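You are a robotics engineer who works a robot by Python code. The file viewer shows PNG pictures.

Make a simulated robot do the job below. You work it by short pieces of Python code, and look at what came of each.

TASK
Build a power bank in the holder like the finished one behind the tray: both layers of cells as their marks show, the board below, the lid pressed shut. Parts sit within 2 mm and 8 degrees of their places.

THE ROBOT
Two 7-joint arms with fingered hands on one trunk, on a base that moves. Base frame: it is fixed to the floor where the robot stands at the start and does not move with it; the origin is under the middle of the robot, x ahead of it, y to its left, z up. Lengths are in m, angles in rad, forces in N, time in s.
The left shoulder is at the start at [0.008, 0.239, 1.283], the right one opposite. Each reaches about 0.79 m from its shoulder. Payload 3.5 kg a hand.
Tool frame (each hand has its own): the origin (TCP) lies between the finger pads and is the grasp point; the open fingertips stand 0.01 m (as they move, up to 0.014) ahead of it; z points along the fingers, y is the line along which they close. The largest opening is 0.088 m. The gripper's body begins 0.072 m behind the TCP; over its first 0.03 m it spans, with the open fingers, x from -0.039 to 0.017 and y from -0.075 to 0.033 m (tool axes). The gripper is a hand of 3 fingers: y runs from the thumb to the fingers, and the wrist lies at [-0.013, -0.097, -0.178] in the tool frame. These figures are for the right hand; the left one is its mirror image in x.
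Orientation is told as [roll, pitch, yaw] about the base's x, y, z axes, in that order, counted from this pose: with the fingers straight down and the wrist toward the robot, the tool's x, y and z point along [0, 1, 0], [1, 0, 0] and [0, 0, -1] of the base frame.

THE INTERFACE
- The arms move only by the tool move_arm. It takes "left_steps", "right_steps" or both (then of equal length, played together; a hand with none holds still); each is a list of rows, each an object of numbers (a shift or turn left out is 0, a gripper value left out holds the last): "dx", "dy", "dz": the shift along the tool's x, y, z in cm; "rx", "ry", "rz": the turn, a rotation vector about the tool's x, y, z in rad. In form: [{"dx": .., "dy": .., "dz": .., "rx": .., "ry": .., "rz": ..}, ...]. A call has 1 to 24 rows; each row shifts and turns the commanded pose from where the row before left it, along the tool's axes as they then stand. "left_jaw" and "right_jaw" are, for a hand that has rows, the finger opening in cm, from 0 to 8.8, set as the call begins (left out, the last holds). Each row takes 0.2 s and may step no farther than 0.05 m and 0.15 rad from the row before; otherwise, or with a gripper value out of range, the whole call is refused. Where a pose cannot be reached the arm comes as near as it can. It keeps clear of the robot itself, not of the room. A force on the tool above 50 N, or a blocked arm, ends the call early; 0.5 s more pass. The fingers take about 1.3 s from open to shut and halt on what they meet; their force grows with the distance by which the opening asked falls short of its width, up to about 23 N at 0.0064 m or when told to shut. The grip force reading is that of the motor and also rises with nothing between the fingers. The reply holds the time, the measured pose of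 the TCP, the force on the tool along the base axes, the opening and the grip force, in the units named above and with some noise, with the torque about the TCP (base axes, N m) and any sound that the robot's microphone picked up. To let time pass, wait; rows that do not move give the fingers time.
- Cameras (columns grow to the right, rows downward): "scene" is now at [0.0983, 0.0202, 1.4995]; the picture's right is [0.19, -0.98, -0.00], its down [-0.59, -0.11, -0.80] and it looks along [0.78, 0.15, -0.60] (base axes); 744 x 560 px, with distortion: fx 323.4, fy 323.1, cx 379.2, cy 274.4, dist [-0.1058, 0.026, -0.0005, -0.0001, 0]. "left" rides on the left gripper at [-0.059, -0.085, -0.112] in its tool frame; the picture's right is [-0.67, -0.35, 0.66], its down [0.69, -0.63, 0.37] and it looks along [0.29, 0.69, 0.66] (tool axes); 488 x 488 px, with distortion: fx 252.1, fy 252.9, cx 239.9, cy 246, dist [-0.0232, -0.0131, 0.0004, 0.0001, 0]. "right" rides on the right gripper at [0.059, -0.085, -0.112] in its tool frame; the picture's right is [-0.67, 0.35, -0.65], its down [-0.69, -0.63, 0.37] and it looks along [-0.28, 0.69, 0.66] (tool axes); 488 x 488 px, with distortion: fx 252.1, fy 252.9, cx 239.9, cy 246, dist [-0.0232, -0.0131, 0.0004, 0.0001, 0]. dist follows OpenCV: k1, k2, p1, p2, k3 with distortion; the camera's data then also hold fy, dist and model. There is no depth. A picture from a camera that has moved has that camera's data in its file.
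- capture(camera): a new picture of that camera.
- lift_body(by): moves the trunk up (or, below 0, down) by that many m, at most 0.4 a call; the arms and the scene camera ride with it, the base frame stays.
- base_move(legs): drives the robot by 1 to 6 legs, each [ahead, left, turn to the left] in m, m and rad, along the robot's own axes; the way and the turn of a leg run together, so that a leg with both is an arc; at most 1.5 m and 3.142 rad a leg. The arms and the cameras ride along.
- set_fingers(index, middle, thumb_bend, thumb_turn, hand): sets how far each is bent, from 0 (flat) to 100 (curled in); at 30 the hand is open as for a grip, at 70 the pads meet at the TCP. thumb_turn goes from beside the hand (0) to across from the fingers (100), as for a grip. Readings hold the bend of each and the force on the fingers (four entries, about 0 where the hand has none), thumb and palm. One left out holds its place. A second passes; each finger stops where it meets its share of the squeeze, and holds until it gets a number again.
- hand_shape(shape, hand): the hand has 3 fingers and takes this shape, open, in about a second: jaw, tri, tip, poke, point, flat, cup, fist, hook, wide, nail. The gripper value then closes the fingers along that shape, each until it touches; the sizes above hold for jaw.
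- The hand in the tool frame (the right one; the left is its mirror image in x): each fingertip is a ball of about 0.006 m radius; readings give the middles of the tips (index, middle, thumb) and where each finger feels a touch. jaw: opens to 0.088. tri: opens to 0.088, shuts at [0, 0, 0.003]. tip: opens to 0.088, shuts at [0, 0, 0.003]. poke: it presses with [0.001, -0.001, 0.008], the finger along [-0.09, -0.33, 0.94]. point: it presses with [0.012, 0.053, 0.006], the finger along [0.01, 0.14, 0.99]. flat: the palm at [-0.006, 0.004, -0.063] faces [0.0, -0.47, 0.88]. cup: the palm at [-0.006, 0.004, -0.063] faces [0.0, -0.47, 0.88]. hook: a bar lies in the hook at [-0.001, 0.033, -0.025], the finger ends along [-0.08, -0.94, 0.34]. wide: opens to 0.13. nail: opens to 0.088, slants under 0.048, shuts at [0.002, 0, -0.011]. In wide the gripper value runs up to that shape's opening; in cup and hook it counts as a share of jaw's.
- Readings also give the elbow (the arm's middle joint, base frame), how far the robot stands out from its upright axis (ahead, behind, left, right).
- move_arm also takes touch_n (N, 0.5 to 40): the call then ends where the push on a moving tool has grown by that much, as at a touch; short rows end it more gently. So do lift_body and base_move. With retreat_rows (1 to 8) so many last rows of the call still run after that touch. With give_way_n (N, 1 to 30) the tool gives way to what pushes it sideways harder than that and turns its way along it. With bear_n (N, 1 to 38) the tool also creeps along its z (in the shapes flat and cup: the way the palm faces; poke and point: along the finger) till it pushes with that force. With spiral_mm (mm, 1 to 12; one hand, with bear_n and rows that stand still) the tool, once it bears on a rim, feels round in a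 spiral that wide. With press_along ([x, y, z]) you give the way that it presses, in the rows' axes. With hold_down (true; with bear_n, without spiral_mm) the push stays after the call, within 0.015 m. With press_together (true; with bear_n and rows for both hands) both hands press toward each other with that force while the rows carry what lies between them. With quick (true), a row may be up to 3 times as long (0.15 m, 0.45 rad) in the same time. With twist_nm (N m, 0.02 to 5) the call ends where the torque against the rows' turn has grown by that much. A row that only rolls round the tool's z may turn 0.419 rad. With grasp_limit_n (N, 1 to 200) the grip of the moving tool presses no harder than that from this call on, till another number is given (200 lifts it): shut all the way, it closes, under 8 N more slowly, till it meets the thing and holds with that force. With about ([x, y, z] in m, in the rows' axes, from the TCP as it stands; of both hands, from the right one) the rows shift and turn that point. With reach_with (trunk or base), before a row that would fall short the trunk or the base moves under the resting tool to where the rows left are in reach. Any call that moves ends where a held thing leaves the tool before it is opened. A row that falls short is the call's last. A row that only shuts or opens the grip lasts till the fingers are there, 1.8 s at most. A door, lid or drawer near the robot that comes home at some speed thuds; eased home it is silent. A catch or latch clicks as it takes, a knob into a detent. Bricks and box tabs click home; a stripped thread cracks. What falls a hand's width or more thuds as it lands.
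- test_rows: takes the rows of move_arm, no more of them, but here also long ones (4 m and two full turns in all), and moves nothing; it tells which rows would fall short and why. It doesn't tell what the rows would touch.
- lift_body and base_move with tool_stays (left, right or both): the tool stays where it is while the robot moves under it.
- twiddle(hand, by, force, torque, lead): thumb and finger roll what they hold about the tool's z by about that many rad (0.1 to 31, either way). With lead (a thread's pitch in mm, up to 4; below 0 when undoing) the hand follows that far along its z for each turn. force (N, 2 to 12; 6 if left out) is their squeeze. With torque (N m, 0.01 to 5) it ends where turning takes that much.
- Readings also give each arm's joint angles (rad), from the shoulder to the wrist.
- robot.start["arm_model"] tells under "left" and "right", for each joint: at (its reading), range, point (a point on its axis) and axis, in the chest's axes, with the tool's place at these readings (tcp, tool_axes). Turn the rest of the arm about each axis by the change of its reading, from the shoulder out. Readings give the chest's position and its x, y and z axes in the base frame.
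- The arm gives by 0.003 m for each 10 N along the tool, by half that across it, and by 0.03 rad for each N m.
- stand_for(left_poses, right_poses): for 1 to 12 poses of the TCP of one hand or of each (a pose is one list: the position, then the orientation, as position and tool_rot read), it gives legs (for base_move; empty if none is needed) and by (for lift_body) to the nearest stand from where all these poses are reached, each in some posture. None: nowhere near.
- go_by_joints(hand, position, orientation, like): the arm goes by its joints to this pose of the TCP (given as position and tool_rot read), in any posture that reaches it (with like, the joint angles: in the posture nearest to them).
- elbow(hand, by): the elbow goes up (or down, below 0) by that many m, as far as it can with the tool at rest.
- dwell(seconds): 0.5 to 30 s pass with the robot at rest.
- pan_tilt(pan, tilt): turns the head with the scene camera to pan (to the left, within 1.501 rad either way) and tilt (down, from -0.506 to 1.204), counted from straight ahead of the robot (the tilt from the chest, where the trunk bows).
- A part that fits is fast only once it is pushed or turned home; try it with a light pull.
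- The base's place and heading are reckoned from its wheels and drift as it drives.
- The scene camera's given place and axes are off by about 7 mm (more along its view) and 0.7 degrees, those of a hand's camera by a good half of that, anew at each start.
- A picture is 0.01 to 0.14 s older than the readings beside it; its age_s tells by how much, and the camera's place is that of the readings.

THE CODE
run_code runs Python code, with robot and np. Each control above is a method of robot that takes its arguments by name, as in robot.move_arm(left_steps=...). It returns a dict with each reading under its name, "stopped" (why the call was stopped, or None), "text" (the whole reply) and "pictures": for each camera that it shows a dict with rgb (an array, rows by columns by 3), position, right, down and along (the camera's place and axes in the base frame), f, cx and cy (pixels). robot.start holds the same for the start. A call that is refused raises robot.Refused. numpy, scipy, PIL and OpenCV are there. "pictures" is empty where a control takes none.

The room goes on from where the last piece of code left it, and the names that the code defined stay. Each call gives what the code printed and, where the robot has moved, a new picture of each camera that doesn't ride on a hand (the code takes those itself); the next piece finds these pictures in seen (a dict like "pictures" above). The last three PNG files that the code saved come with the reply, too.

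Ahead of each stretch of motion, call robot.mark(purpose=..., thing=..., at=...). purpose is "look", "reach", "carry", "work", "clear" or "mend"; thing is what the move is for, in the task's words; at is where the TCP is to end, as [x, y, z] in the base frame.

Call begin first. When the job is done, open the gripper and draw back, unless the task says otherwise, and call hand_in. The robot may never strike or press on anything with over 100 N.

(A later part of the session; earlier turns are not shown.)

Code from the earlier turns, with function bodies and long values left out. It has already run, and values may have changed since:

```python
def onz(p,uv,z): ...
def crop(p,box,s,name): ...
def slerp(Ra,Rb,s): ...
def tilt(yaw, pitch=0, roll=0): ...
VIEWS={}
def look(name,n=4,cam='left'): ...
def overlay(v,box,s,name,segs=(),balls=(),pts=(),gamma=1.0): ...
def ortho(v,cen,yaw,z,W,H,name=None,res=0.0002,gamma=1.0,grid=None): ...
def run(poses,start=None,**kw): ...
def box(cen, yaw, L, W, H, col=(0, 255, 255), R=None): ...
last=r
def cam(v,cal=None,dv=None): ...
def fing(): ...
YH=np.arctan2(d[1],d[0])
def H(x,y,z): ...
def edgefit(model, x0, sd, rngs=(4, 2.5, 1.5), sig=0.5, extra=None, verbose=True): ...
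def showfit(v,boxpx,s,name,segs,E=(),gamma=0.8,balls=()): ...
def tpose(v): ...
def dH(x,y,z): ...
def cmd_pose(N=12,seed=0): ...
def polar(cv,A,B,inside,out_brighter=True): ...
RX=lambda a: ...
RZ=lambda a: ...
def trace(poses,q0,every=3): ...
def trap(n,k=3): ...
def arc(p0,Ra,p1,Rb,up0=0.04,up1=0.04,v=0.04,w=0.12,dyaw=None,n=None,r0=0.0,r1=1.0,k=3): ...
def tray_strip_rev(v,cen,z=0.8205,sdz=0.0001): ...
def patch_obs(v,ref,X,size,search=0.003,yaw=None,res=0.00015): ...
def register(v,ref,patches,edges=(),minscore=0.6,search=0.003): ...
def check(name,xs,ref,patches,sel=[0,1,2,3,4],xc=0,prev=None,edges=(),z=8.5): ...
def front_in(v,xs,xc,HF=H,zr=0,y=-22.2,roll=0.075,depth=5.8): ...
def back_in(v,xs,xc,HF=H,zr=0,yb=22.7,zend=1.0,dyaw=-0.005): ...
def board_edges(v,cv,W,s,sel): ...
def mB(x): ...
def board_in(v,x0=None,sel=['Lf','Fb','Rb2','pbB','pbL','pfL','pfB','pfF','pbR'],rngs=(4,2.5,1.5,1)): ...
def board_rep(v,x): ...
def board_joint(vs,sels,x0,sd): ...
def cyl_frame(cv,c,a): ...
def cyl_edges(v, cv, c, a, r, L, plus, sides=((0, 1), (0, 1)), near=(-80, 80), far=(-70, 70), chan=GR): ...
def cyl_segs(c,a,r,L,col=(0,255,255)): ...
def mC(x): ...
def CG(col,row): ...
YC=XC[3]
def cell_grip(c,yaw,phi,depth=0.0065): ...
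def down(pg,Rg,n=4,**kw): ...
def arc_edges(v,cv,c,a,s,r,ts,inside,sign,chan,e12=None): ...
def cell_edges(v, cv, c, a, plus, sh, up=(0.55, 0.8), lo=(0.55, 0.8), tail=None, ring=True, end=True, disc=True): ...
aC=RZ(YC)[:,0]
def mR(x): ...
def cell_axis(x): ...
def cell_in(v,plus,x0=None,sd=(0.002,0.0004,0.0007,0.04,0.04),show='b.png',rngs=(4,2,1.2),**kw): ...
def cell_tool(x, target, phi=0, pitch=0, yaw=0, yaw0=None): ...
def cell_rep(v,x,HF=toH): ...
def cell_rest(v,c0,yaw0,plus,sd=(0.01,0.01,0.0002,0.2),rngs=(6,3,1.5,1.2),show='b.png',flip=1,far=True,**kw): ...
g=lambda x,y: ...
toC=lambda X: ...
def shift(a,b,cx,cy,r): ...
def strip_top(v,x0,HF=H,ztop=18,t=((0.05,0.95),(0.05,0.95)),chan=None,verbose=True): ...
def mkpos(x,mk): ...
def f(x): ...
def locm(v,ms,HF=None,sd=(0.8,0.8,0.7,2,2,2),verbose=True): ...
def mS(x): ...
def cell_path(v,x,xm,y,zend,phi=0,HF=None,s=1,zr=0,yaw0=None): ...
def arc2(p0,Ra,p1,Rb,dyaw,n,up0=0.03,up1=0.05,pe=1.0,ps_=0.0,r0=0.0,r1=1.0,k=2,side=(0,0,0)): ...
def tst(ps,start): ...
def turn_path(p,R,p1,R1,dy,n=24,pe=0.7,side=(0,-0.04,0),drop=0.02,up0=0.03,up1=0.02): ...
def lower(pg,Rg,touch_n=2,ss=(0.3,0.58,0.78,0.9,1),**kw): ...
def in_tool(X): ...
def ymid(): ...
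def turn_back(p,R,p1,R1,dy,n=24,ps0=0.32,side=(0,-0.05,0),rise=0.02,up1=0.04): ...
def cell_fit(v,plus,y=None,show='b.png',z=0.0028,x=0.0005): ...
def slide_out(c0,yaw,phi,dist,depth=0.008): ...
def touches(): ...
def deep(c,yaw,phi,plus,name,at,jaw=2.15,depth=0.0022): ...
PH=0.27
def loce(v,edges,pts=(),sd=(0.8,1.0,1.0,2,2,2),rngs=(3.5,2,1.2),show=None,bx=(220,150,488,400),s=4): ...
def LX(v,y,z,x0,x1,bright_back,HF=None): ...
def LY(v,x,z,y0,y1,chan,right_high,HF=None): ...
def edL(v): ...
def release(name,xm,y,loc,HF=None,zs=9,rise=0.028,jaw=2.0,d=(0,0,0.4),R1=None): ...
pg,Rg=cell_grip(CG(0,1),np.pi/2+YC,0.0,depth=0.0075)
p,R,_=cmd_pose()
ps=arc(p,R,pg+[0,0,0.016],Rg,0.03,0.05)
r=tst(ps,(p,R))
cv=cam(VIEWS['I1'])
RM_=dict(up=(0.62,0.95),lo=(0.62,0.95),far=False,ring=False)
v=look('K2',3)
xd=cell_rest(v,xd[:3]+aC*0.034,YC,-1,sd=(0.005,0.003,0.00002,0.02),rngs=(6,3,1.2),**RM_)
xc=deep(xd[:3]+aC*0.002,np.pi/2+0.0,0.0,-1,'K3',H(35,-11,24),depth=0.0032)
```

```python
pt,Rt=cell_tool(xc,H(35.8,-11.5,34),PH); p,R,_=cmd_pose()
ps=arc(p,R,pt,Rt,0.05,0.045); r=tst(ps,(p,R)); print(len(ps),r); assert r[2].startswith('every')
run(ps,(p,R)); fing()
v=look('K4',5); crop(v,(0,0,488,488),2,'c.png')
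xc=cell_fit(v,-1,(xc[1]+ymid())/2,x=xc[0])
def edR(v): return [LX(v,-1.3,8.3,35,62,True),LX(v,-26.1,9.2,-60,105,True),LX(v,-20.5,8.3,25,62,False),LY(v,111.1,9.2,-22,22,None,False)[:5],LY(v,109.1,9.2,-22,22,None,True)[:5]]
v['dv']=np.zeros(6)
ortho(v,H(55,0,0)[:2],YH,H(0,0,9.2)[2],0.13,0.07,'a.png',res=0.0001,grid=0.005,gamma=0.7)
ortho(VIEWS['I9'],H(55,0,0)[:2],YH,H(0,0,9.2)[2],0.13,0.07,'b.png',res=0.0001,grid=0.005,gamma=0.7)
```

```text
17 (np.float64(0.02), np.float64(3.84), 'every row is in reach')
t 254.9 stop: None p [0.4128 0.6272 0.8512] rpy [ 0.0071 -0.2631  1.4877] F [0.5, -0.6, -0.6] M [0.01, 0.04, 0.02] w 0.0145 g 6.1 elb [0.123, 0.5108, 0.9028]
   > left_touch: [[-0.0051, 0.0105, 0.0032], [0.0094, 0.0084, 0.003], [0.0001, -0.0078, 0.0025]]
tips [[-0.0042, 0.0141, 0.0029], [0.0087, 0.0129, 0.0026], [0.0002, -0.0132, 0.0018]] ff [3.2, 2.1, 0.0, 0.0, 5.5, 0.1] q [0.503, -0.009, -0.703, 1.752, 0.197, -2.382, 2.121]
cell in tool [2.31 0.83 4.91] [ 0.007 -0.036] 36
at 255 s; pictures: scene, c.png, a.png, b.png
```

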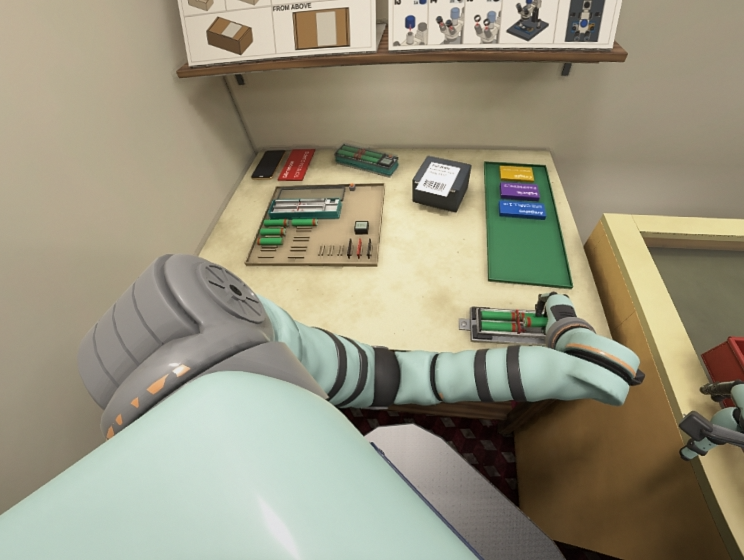

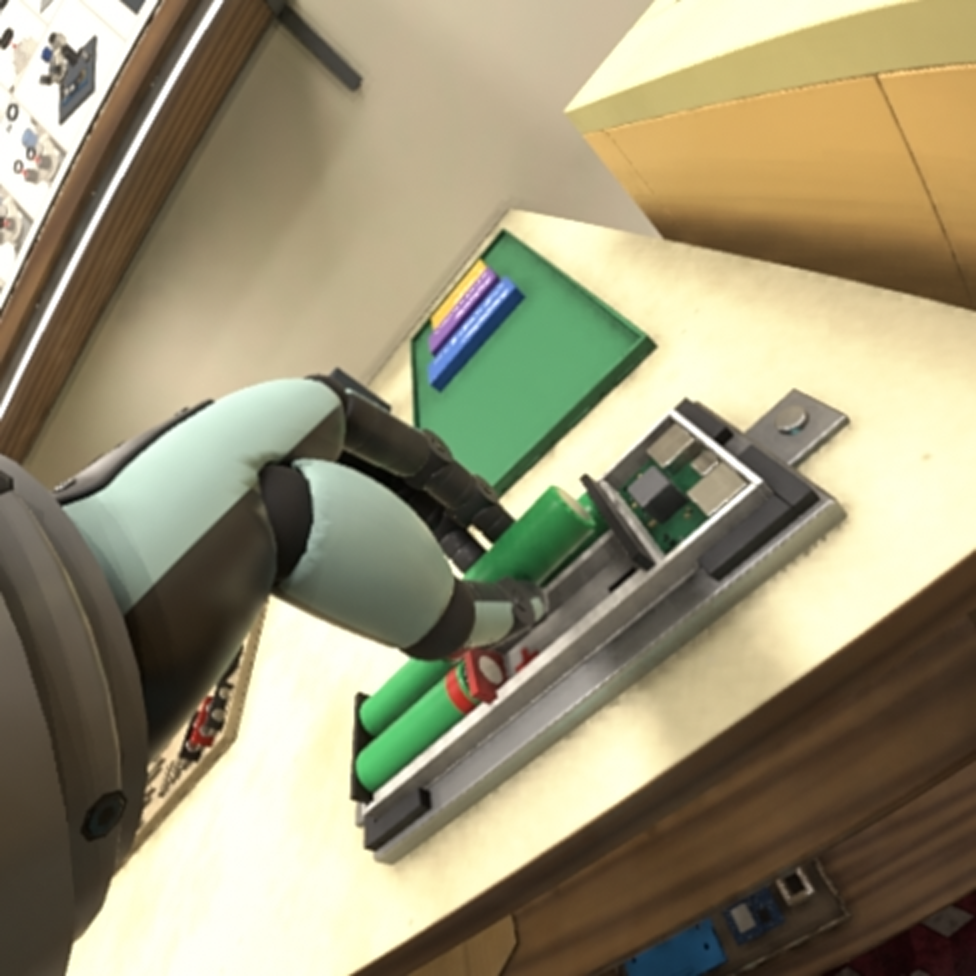

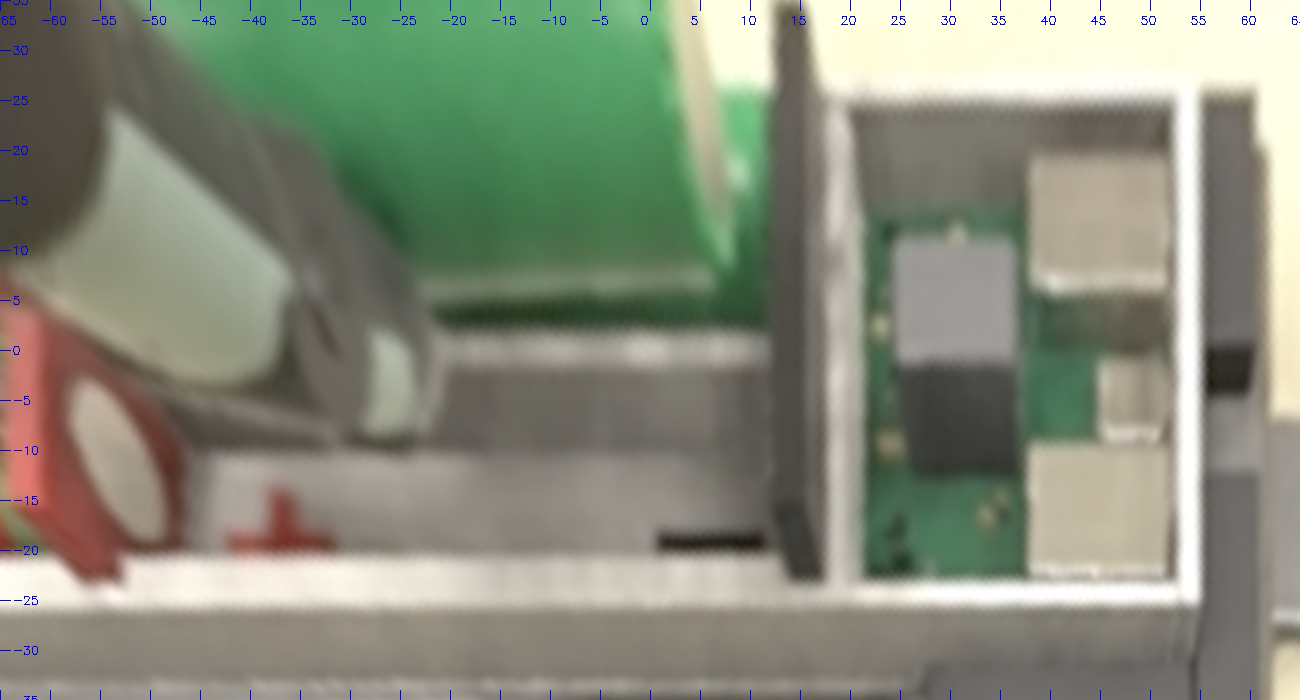

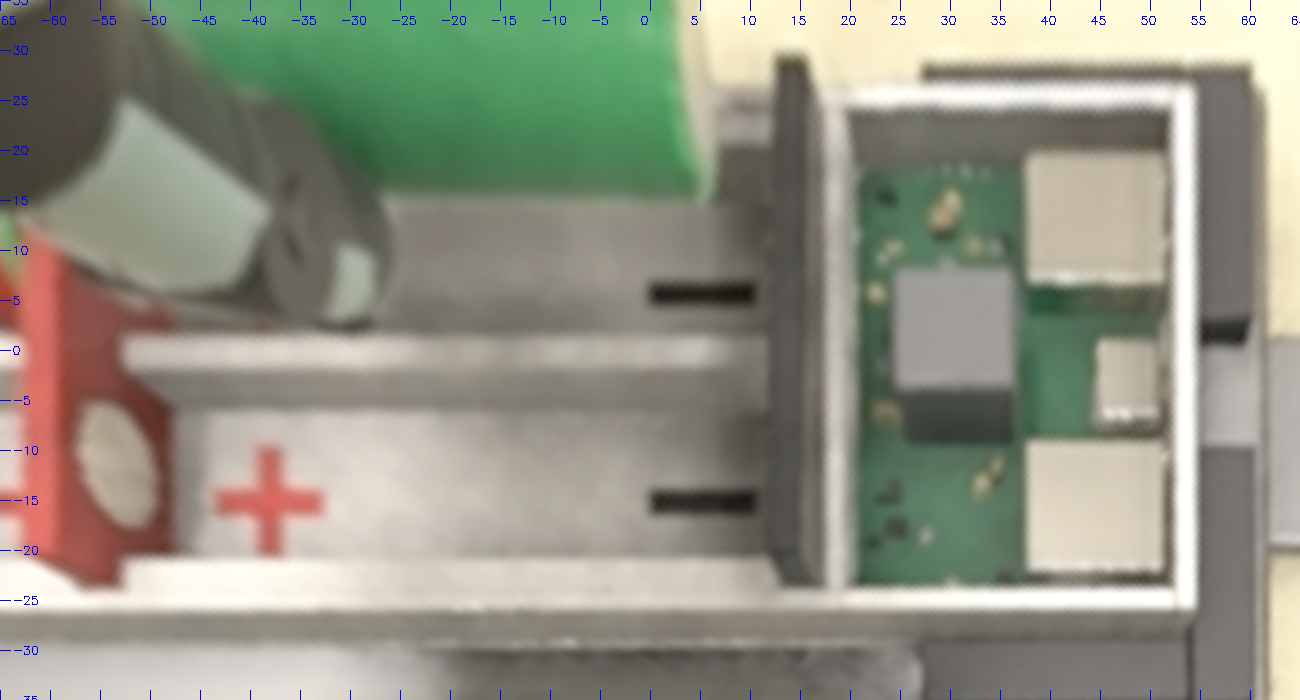

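```python
v['dv']=np.r_[dH(-0.3,-0.4,0),0,0,0]
xc=cell_in(v,-1,x0=[0.0028,0.0007,0.004,0.003,-0.006],sd=(0.002,0.0001,0.002,0.006,0.02),end=False,up=(0.55,0.95),lo=None,ring=False); cell_rep(v,xc)
x3=cell_in(VIEWS['K3'],-1,x0=[0.0028,0.0007,0.004,0.003,-0.006],sd=(0.002,0.0001,0.002,0.006,0.02),end=False,up=(0.55,0.95),lo=None,ring=False,show='a.png')
ortho(v,H(35,0,0)[:2],YH,H(0,0,17.5)[2],0.1,0.07,'c.png',res=0.00008,grid=0.005,gamma=0.7)
```

```text
cell in tool [2.14 0.7  5.04] [ 0.006 -0.051] 40
left end [  3.79 -10.96  34.17] right end [ 68.72 -11.43  37.03]
cell in tool [2.77 0.7  4.43] [ 0.004 -0.012] 41
at 255 s; pictures: b.png, a.png, c.png
```

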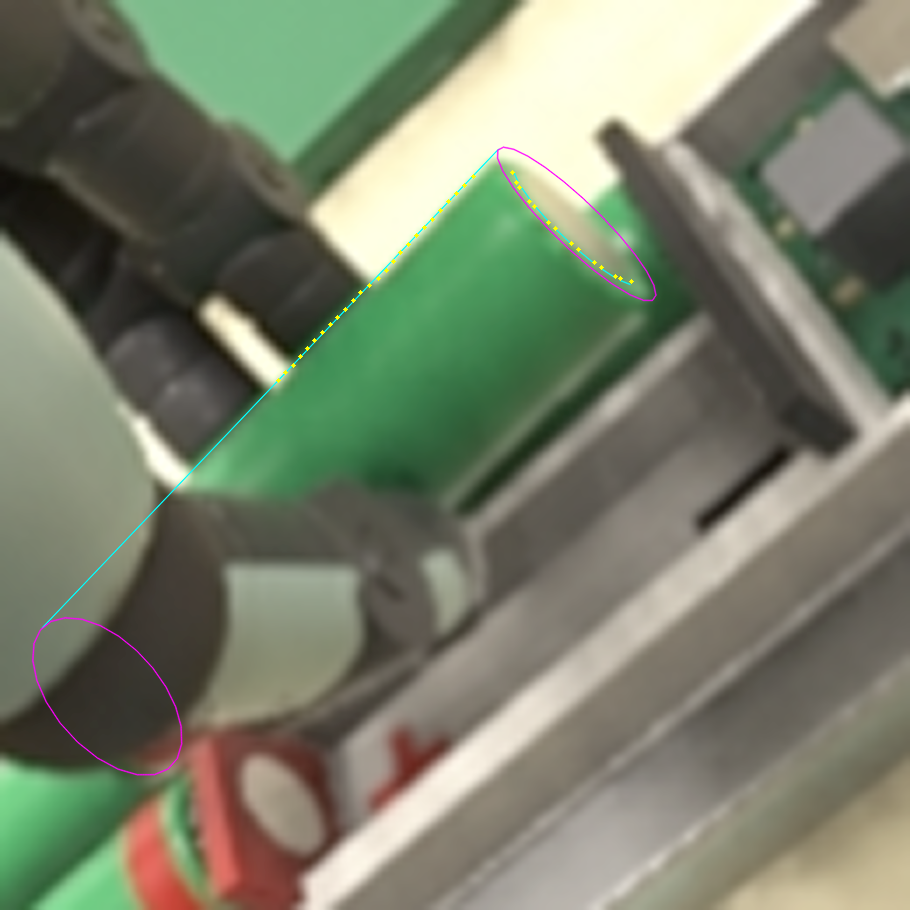

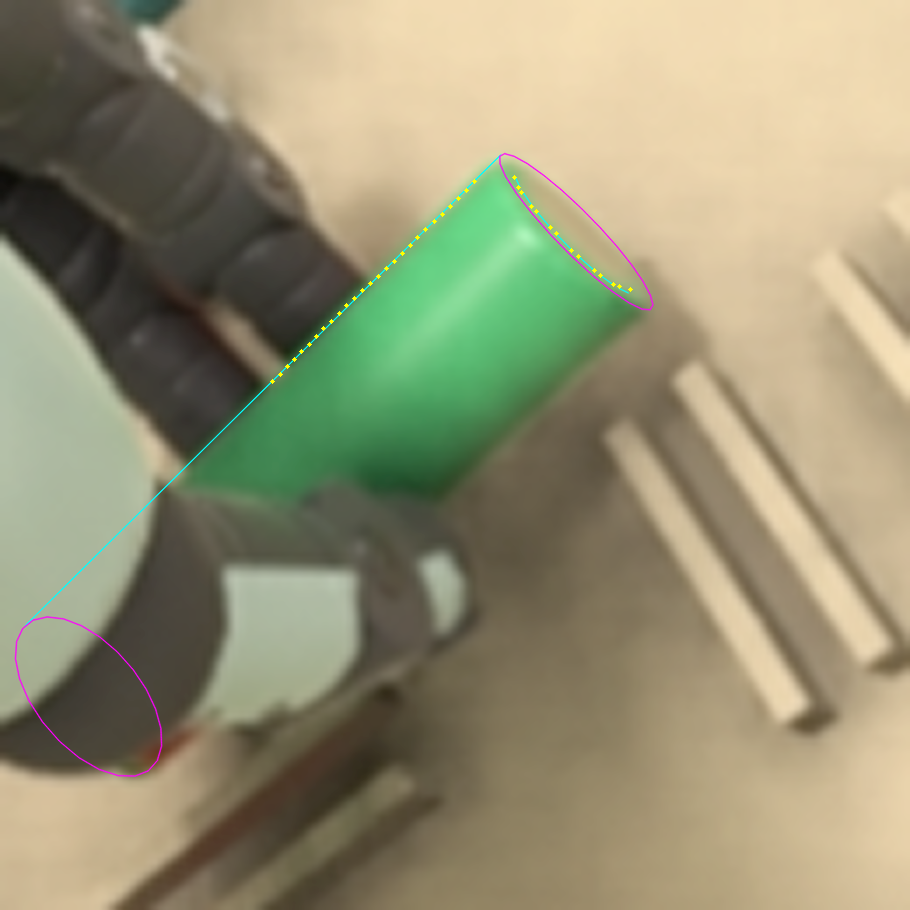

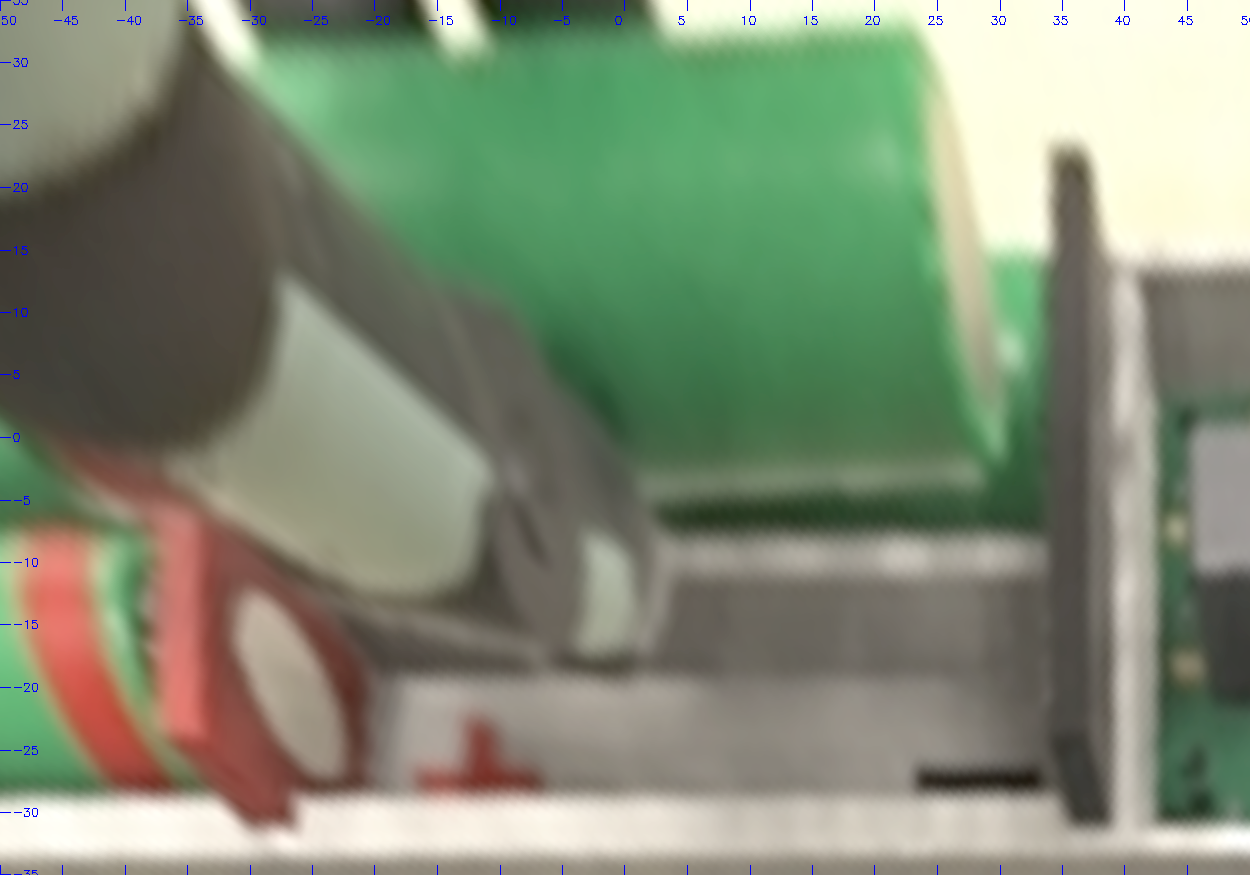

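```python
ps=cell_path(v,xc,35.5,-11.2,19.3,phi=PH)
p,R=tpose(v); q,Q=ps[0]; ps=[((p+q)/2,slerp(R,Q,0.6))]+ps
run(ps,tpose(v),touch_n=2.5); fing()
v=look('K5',5); v['dv']=np.zeros(6)
loce(v,[LX(v,-26.1,9.2,50,105,True),LX(v,-26.1,9.2,-60,-5,True),LY(v,109.7,9.2,-22,22,None,False)[:5],LY(v,107.2,9.2,-22,22,None,True)[:5]])
xc2=cell_in(v,-1,x0=xc,sd=(0.002,0.0001,0.002,0.006,0.02),end=False,up=None,lo=(0.66,0.95),ring=False); cell_rep(v,xc2)
ortho(v,H(35,0,0)[:2],YH,H(0,0,17.5)[2],0.1,0.07,'a.png',res=0.00008,grid=0.005,gamma=0.7)
```

```text
t 257.0 stop: stopped in row 7 (left hand): the force on the tool changed by as much as was asked; the commanded pose now lies on the row's line, as far along as the tool got p [0.4119 0.6291 0.8354] rpy [ 0.0423 -0.2703  1.4826] F [-0.6, 0.0, -0.2] M [0.03, 0.01, 0.02] w 0.0145 g 5.7 elb [0.1211, 0.5099, 0.9007]
   > left_touch: [[-0.005, 0.0097, 0.0028], [0.0086, 0.0098, 0.003], [0.0011, -0.0077, 0.0024]]
   > stopped in row 7 (left hand): the force on the tool changed by as much as was asked; the commanded pose now lies on the row's line, as far along as the tool got
tips [[-0.0042, 0.0141, 0.0029], [0.0085, 0.0135, 0.0028], [-0.0004, -0.013, 0.0023]] ff [3.5, 2.1, 0.0, 0.0, 5.7, 0.0] q [0.499, -0.01, -0.716, 1.698, 0.175, -2.361, 2.126]
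dv [-0.54 -0.67 -0.67] [ 0.   0.3 -0.3] [68, 42, 31, 31]
cell in tool [1.99 0.7  4.28] [ 0.007 -0.055] 31
left end [ 2.48 -9.7  19.54] right end [67.48 -9.88 20.41]
at 257 s; pictures: scene, b.png, a.png
```

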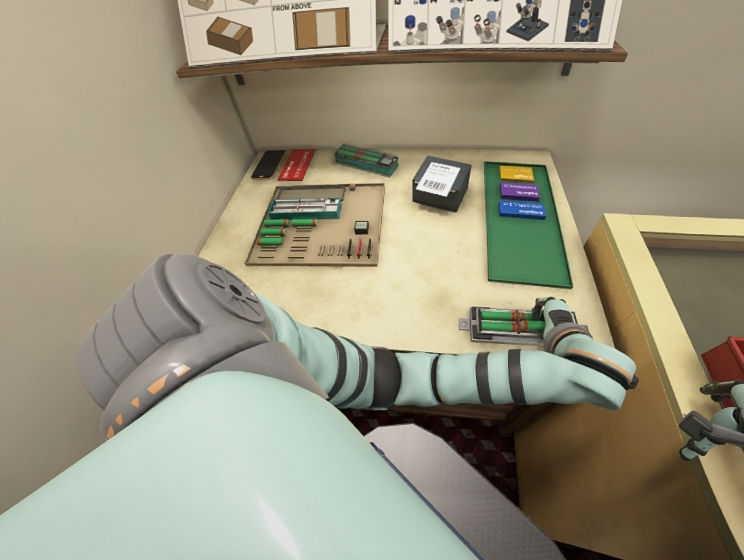

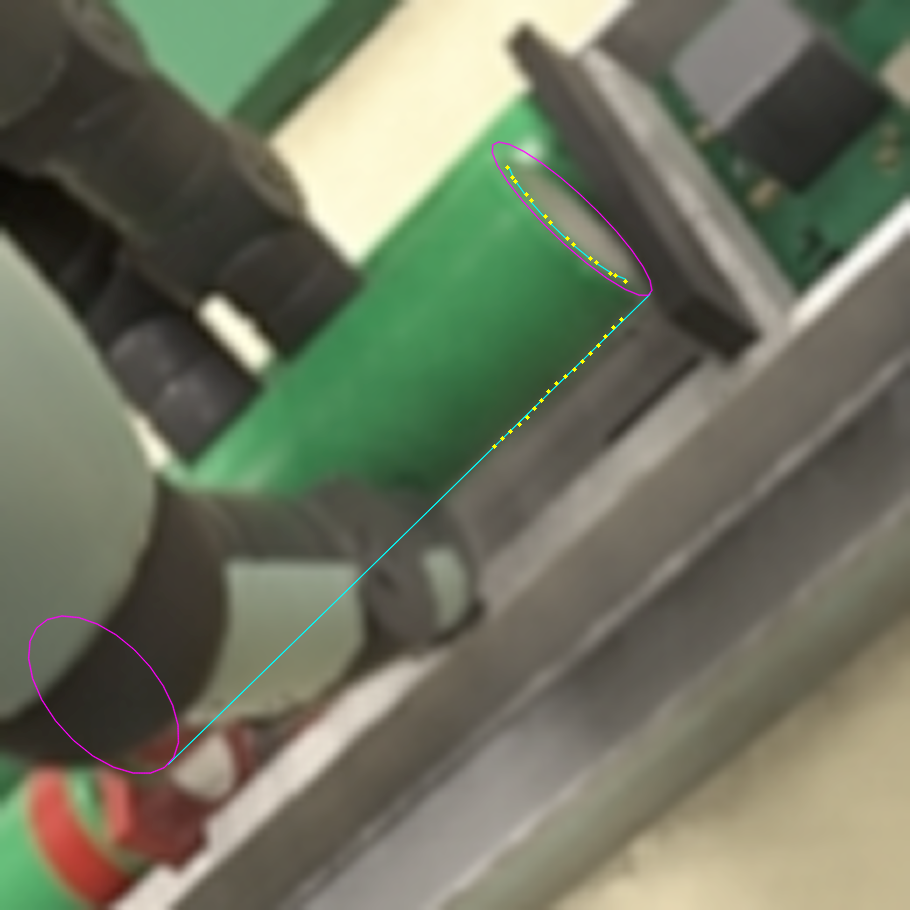

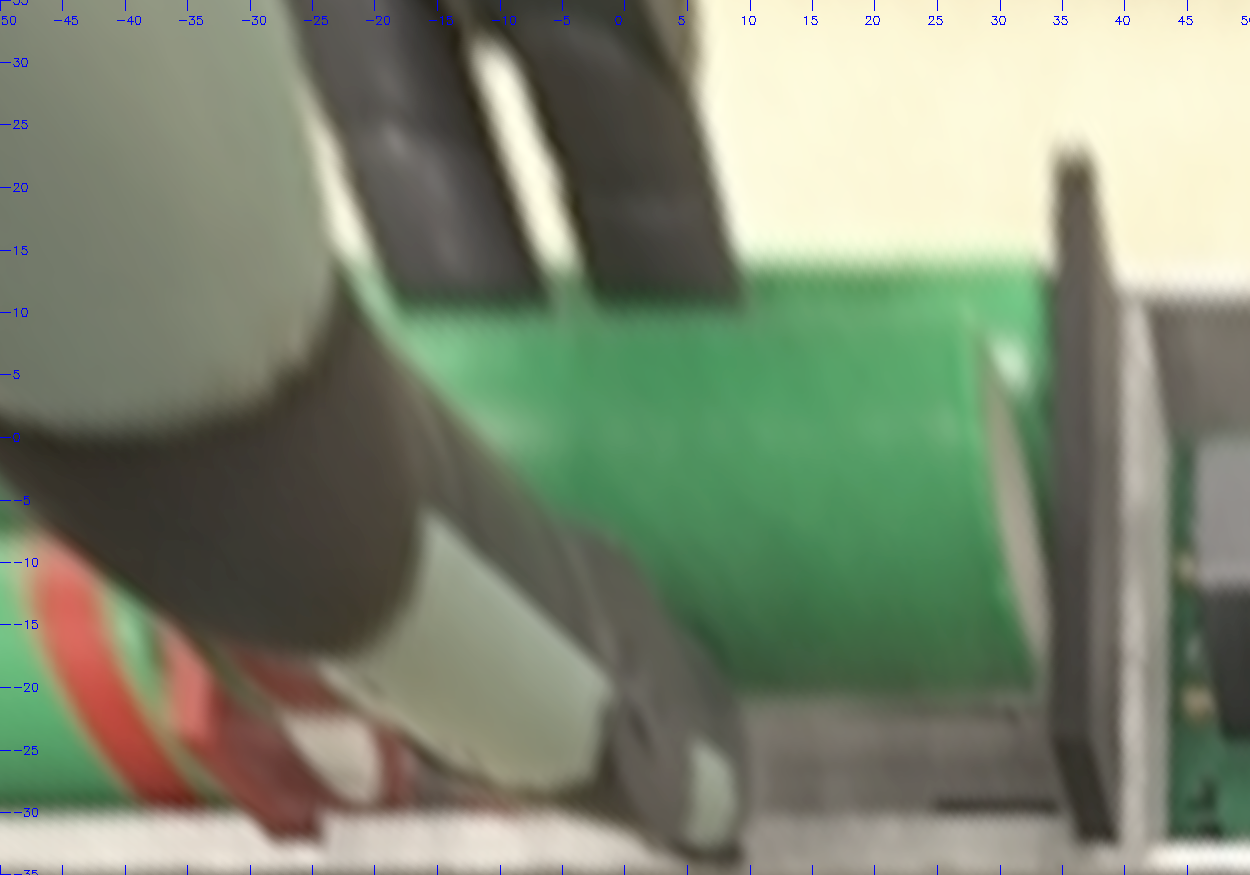

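```python
v=release('K6',35.4,-11.1,None,d=(0.2,-0.9,0.6),R1=tilt(np.pi/2+YH,0.1),rise=0.035)
crop(v,(130,150,488,460),3,'b.png')
crop(VIEWS['F1'],(245,25,470,170),6,'c.png')
```

```text
t 259.5 stop: None p [0.4105 0.6275 0.8696] rpy [-0.0037 -0.1038  1.4922] F [-0.3, 0.9, 0.0] M [-0.01, 0.04, -0.04] w 0.0198 g 0.0 elb [0.1338, 0.5138, 0.9079]
at 260 s; pictures: scene, a.png, b.png, c.png
```

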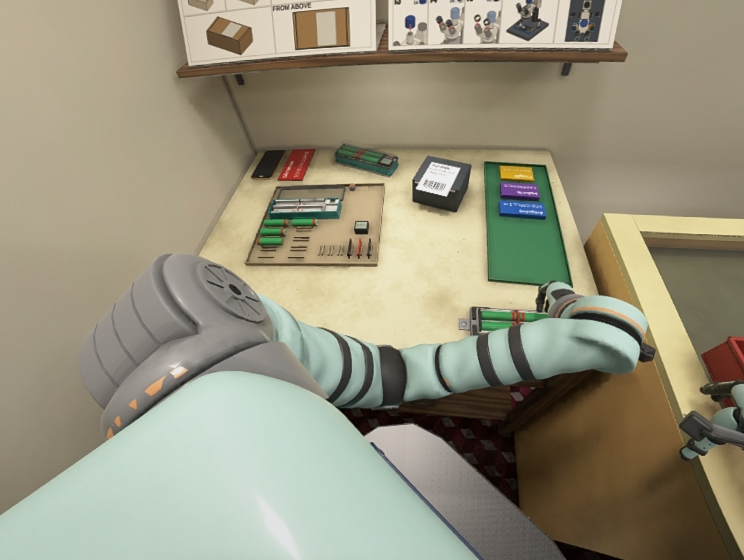

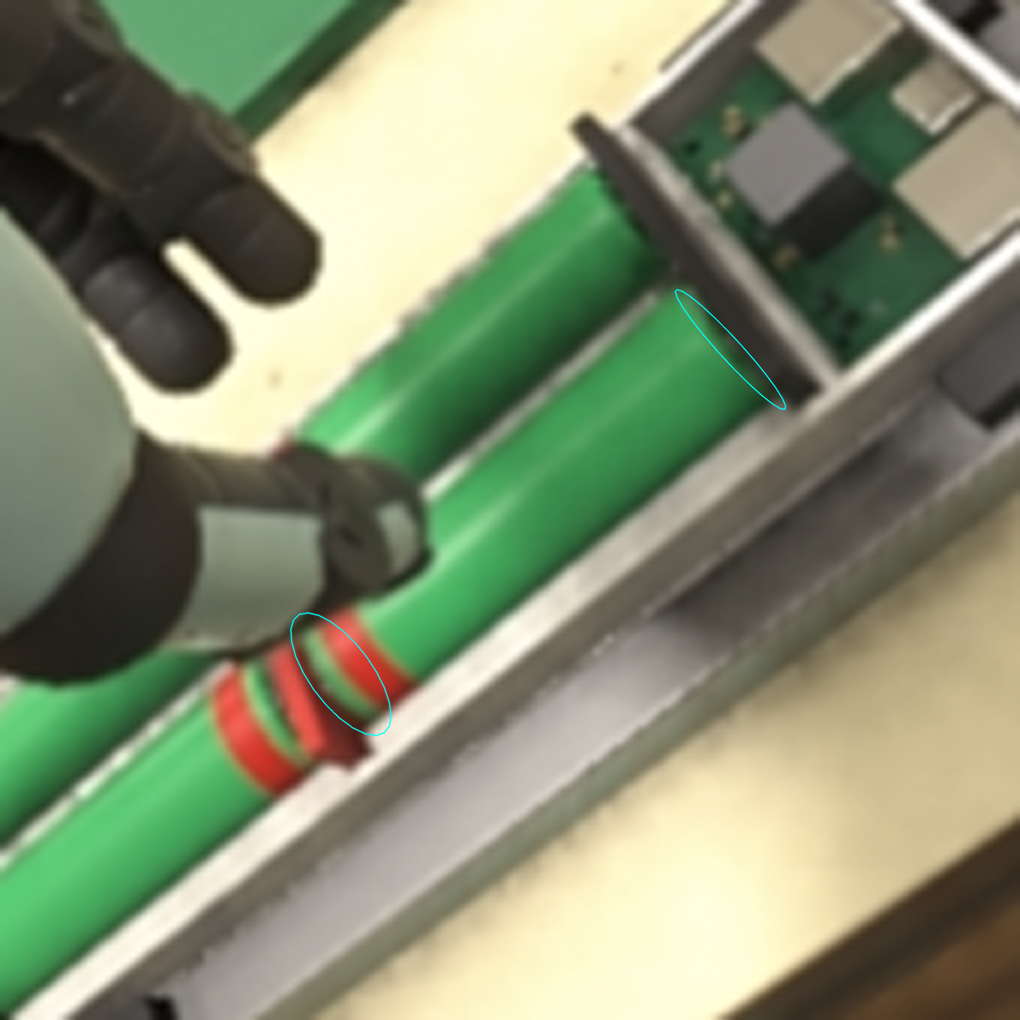

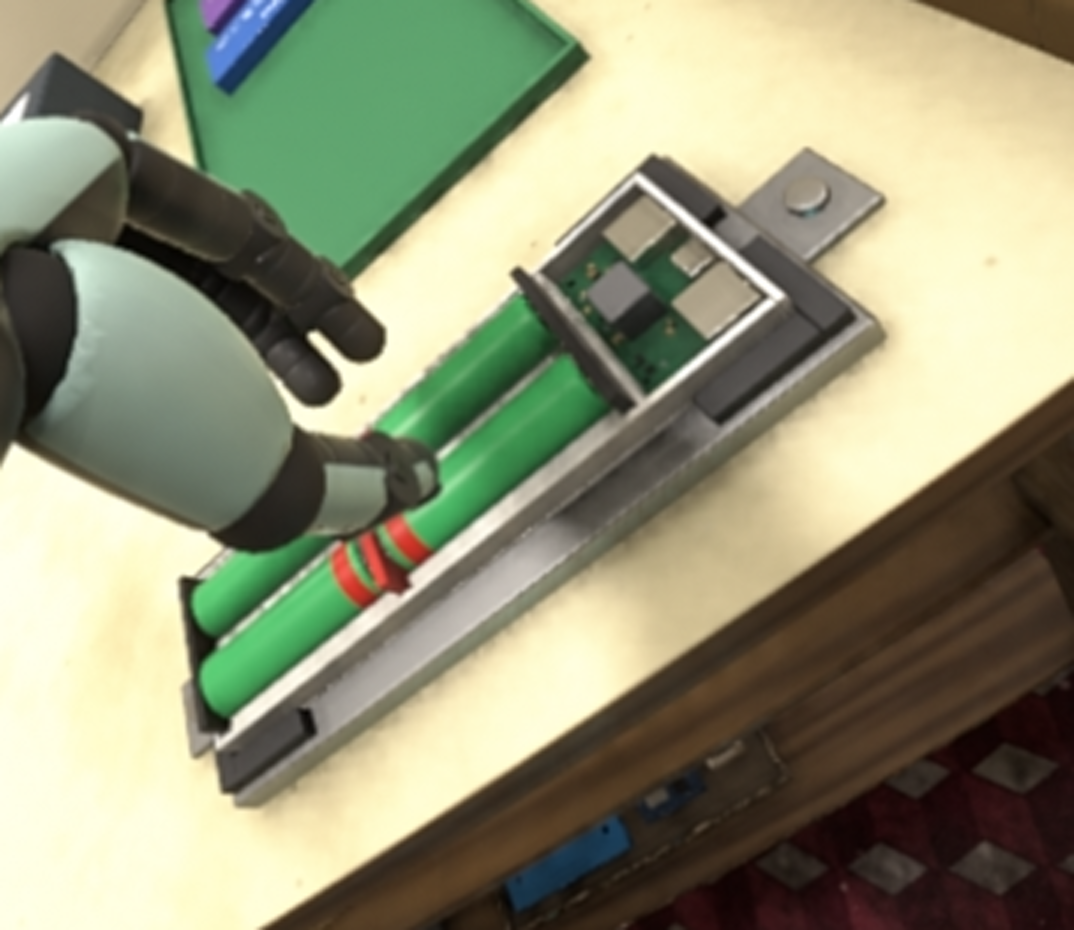

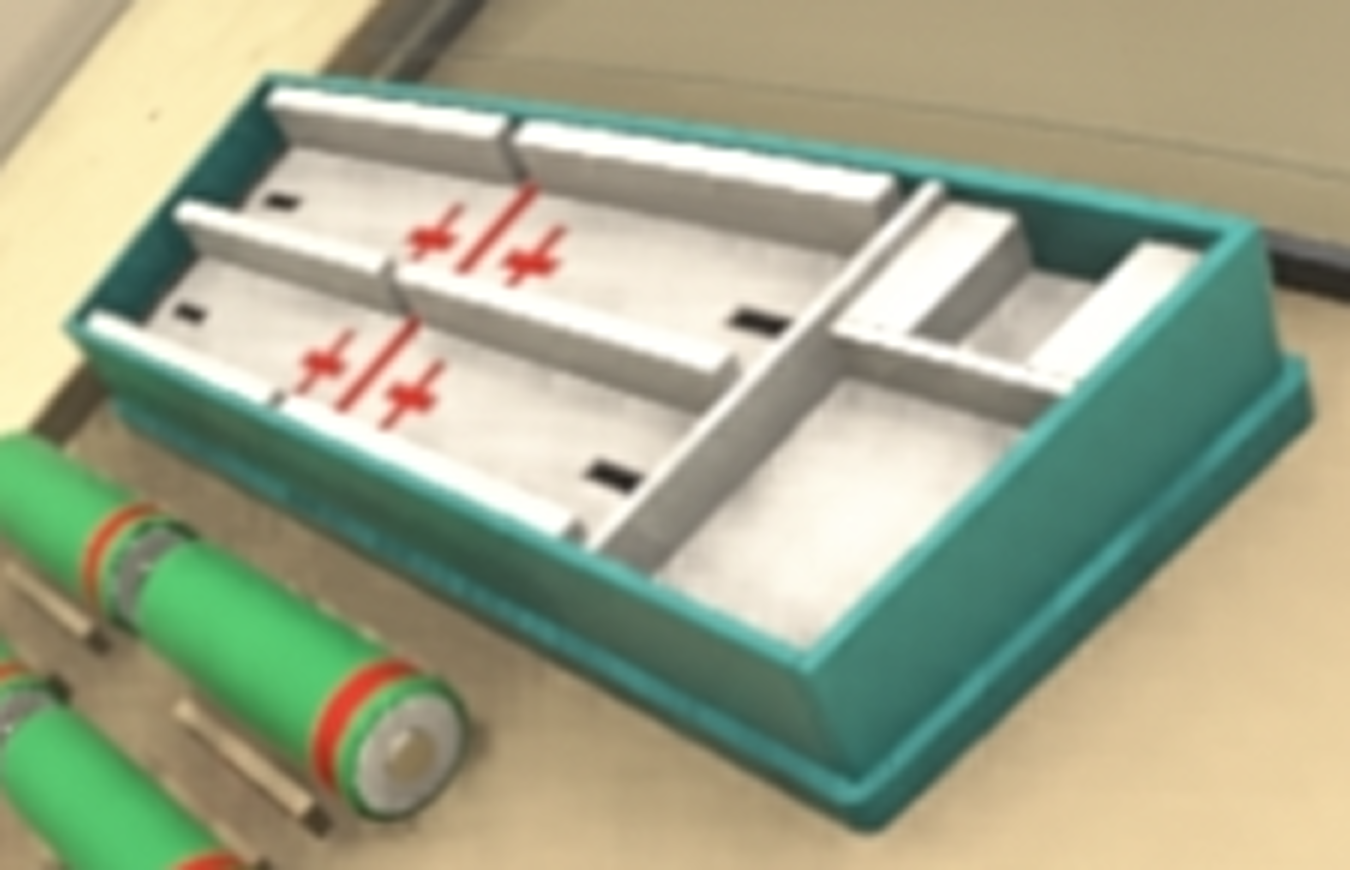

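```python
def shell_segs(c,R,s,col=(0,255,255)):
    L,W,Hh,ds,hs=s
    return box(c,0,2*L*1e-3,2*W*1e-3,0,col,R=R)+box(c+R@np.array([0,0,(hs-Hh)*1e-3]),0,2*(L+ds)*1e-3,2*(W+ds)*1e-3,hs*1e-3,(255,0,255),R=R)
SS=np.array([92.5,26.1,24.5,2.2,5])
SC=np.array([-0.0016,0.9792,0.8258])-aC*0.0925
for k,nm,bx,s in(('F1','a.png',(245,25,470,170),5),('J1','b.png',(190,120,340,260),7),('B2','c.png',(160,340,290,488),7)):
    overlay(VIEWS[k],bx,s,nm,segs=shell_segs(SC,RZ(YC),SS))
```

```text
at 260 s; pictures: a.png, b.png, c.png
```

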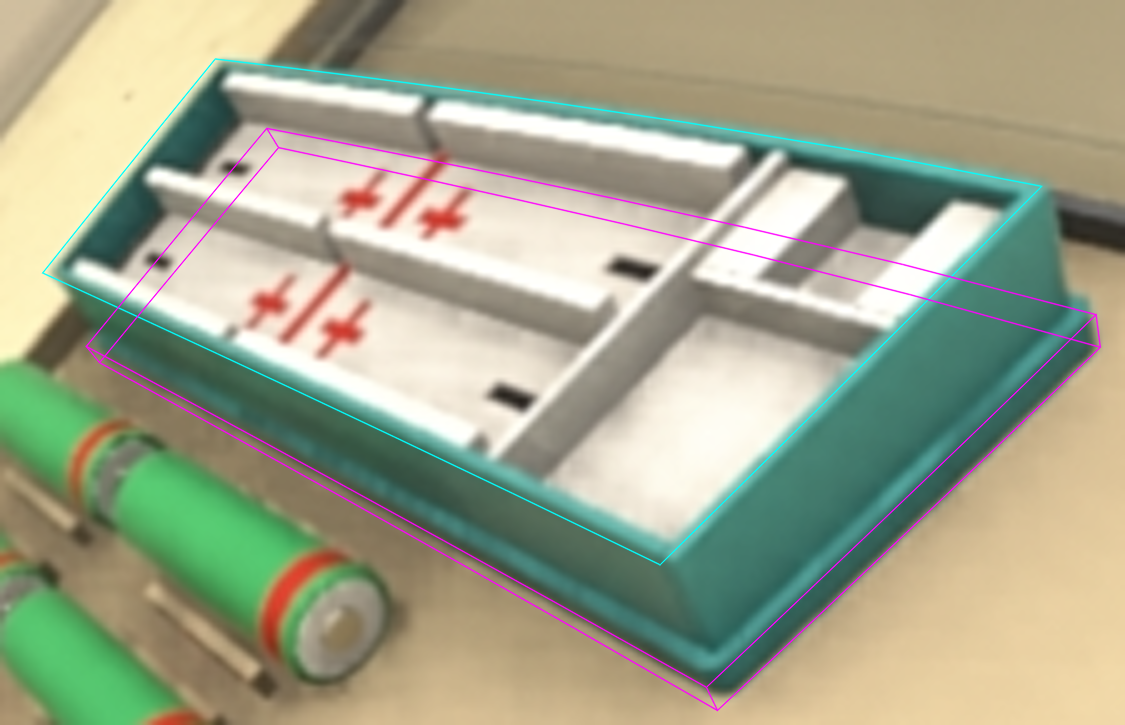

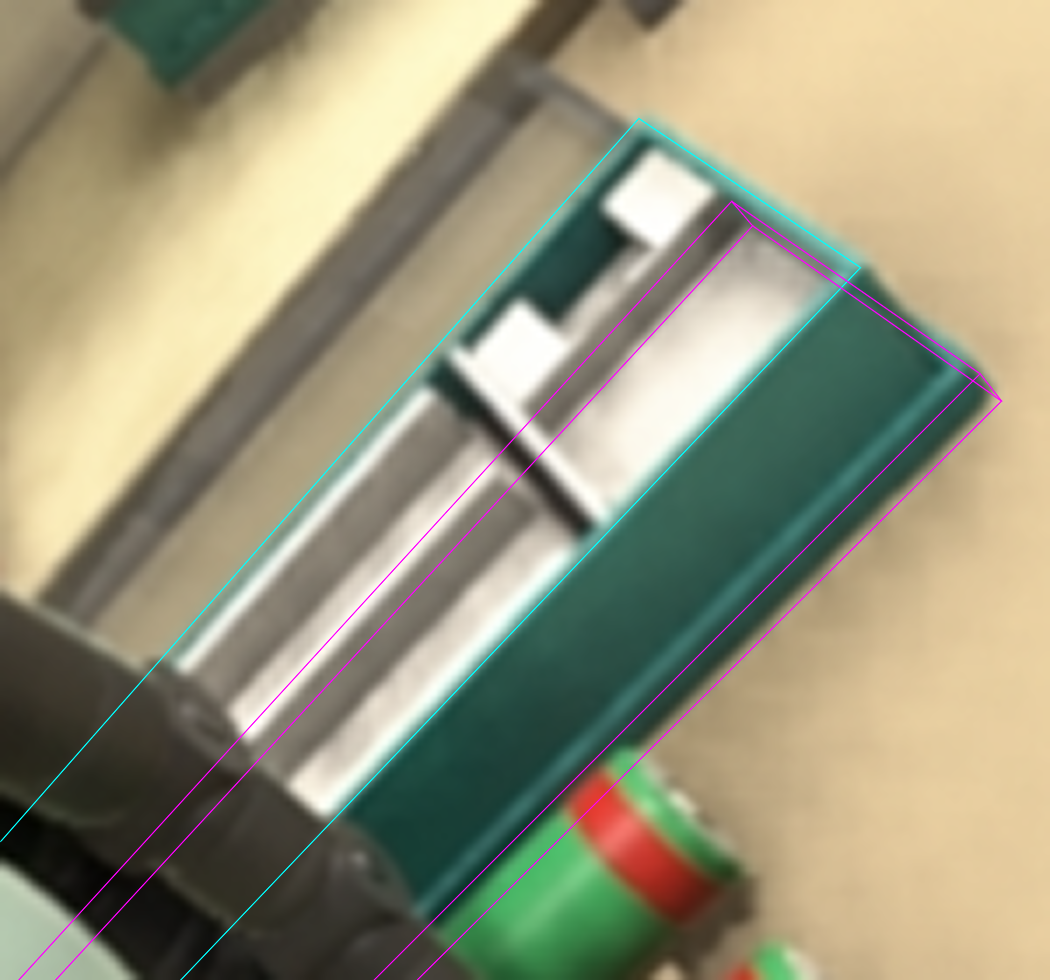

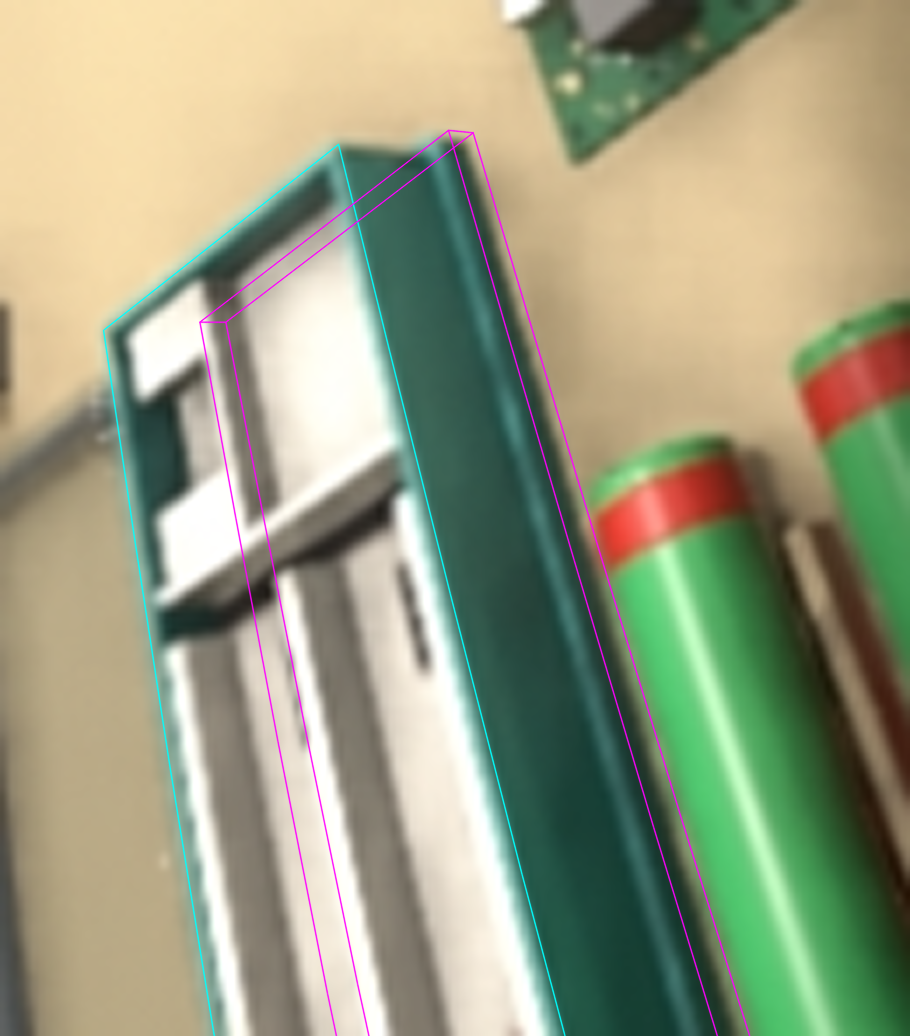

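```python
TL=(-1,0.5,0.5)
def shell_edges(v,cv,c,R,s,sel):
    L,W,Hh,ds,hs=s; P=lambda a,b,z:c+R@np.array([a,b,z])*1e-3; Ls,Ws=L+ds,W+ds; ce=P(0,0,-12); out=[]
    D=dict(back=(P(-L,W,0),P(L,W,0),'t'),left=(P(-L,-W,0),P(-L,W,0),'t'),right=(P(L,-W,0),P(L,W,0),'t'),
        front=(P(-L,-W,0),P(L,-W,0),P(0,-W,-5)),rightl=(P(L,-W,0),P(L,W,0),P(L,0,-5)),
        fb=(P(-Ls,-Ws,-Hh),P(Ls,-Ws,-Hh),'t'),rb=(P(Ls,-Ws,-Hh),P(Ls,Ws,-Hh),'t'),
        fs=(P(-Ls,-Ws,hs-Hh),P(Ls,-Ws,hs-Hh),P(0,-Ws,-Hh)),rs=(P(Ls,-Ws,hs-Hh),P(Ls,Ws,hs-Hh),P(Ls,0,-Hh)),
        vbr=(P(L,W,0),P(L,W,hs-Hh),'t'),vfr=(P(L,-W,0),P(L,-W,hs-Hh),'t'),vfl=(P(-L,-W,0),P(-L,-W,hs-Hh),'t'),
        sfr=(P(Ls,-Ws,hs-Hh),P(Ls,-Ws,-Hh),'t'),sfl=(P(-Ls,-Ws,hs-Hh),P(-Ls,-Ws,-Hh),'t'),rst=(P(Ls,-Ws,hs-Hh),P(Ls,Ws,hs-Hh),'t'))
    for k,t0,t1 in sel:
        A,B,m=D[k]
        if isinstance(m,str): out.append((v,cv,A,B,t0,t1,polar(cv,A,B,ce,False),TL))
        else: out.append((v,cv,A,B,t0,t1,polar(cv,A,B,m,True)))
    return out
SV=dict(F1=[('back',0.25,0.97),('left',0.1,0.9),('front',0.8,0.98),('rightl',0.05,0.95),('fb',0.85,0.98),('rb',0.05,0.95),('fs',0.8,0.98),('rs',0.05,0.95),('vbr',0.1,0.8),('vfl',0.1,0.6)],
        J1=[('back',0.5,0.97),('right',0.05,0.9),('front',0.8,0.98),('fb',0.75,0.98),('fs',0.55,0.98),('vfr',0.1,0.6)],
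        B2=[('back',0.6,0.97),('right',0.05,0.9),('front',0.8,0.98),('fb',0.8,0.98),('fs',0.5,0.98),('vfr',0.1,0.6)],
        G2=[('left',0.1,0.9),('rb',0.05,0.9),('rs',0.05,0.9),('rightl',0.4,0.95),('vbr',0.1,0.7),('vfl',0.1,0.6)],
        J2=[('back',0.75,0.97),('front',0.85,0.98),('rightl',0.05,0.9),('fb',0.85,0.98),('fs',0.85,0.98),('rb',0.05,0.5)])
def mSh(x):
    out=[]
    for i,k in enumerate(SV): out+=shell_edges(VIEWS[k],cam(VIEWS[k]),x[:3]+x[9+3*i:12+3*i],RZ(x[3]),x[4:9],SV[k])
    return out
x,E=edgefit(mSh,[*SC,YC,91.5,26.1,23.5,1.8,5.5]+[0]*15,[0.003,0.002,0.002,0.01,2,1,2,1,2]+[0.0007]*15,rngs=(3,2,1.2),verbose=False); print(x[:9],(x[9:]*1000).round(1)); XS=x[:9].copy()
m=mSh(x)
for k,nm,bx,s in(('F1','a.png',(245,25,470,170),5),('J1','b.png',(190,120,340,260),7),('G2','c.png',(100,190,280,390),5)):
    showfit(VIEWS[k],np.array(bx),s,nm,[(e[2],e[3]) for e in m if e[0] is VIEWS[k]],[q for q,e in zip(E,m) if e[0] is VIEWS[k]])
```

```text
[-0.0918  0.9831  0.8255 -0.036  90.8561 25.8031 24.4358  1.6955  5.224 ] [-0.1 -0.1  0.7  0.4  0.2 -0.   0.  -0.2  0.7  0.4 -0.1 -1.1 -1.1  0.3 -0.6]
at 260 s; pictures: a.png, b.png, c.png
```

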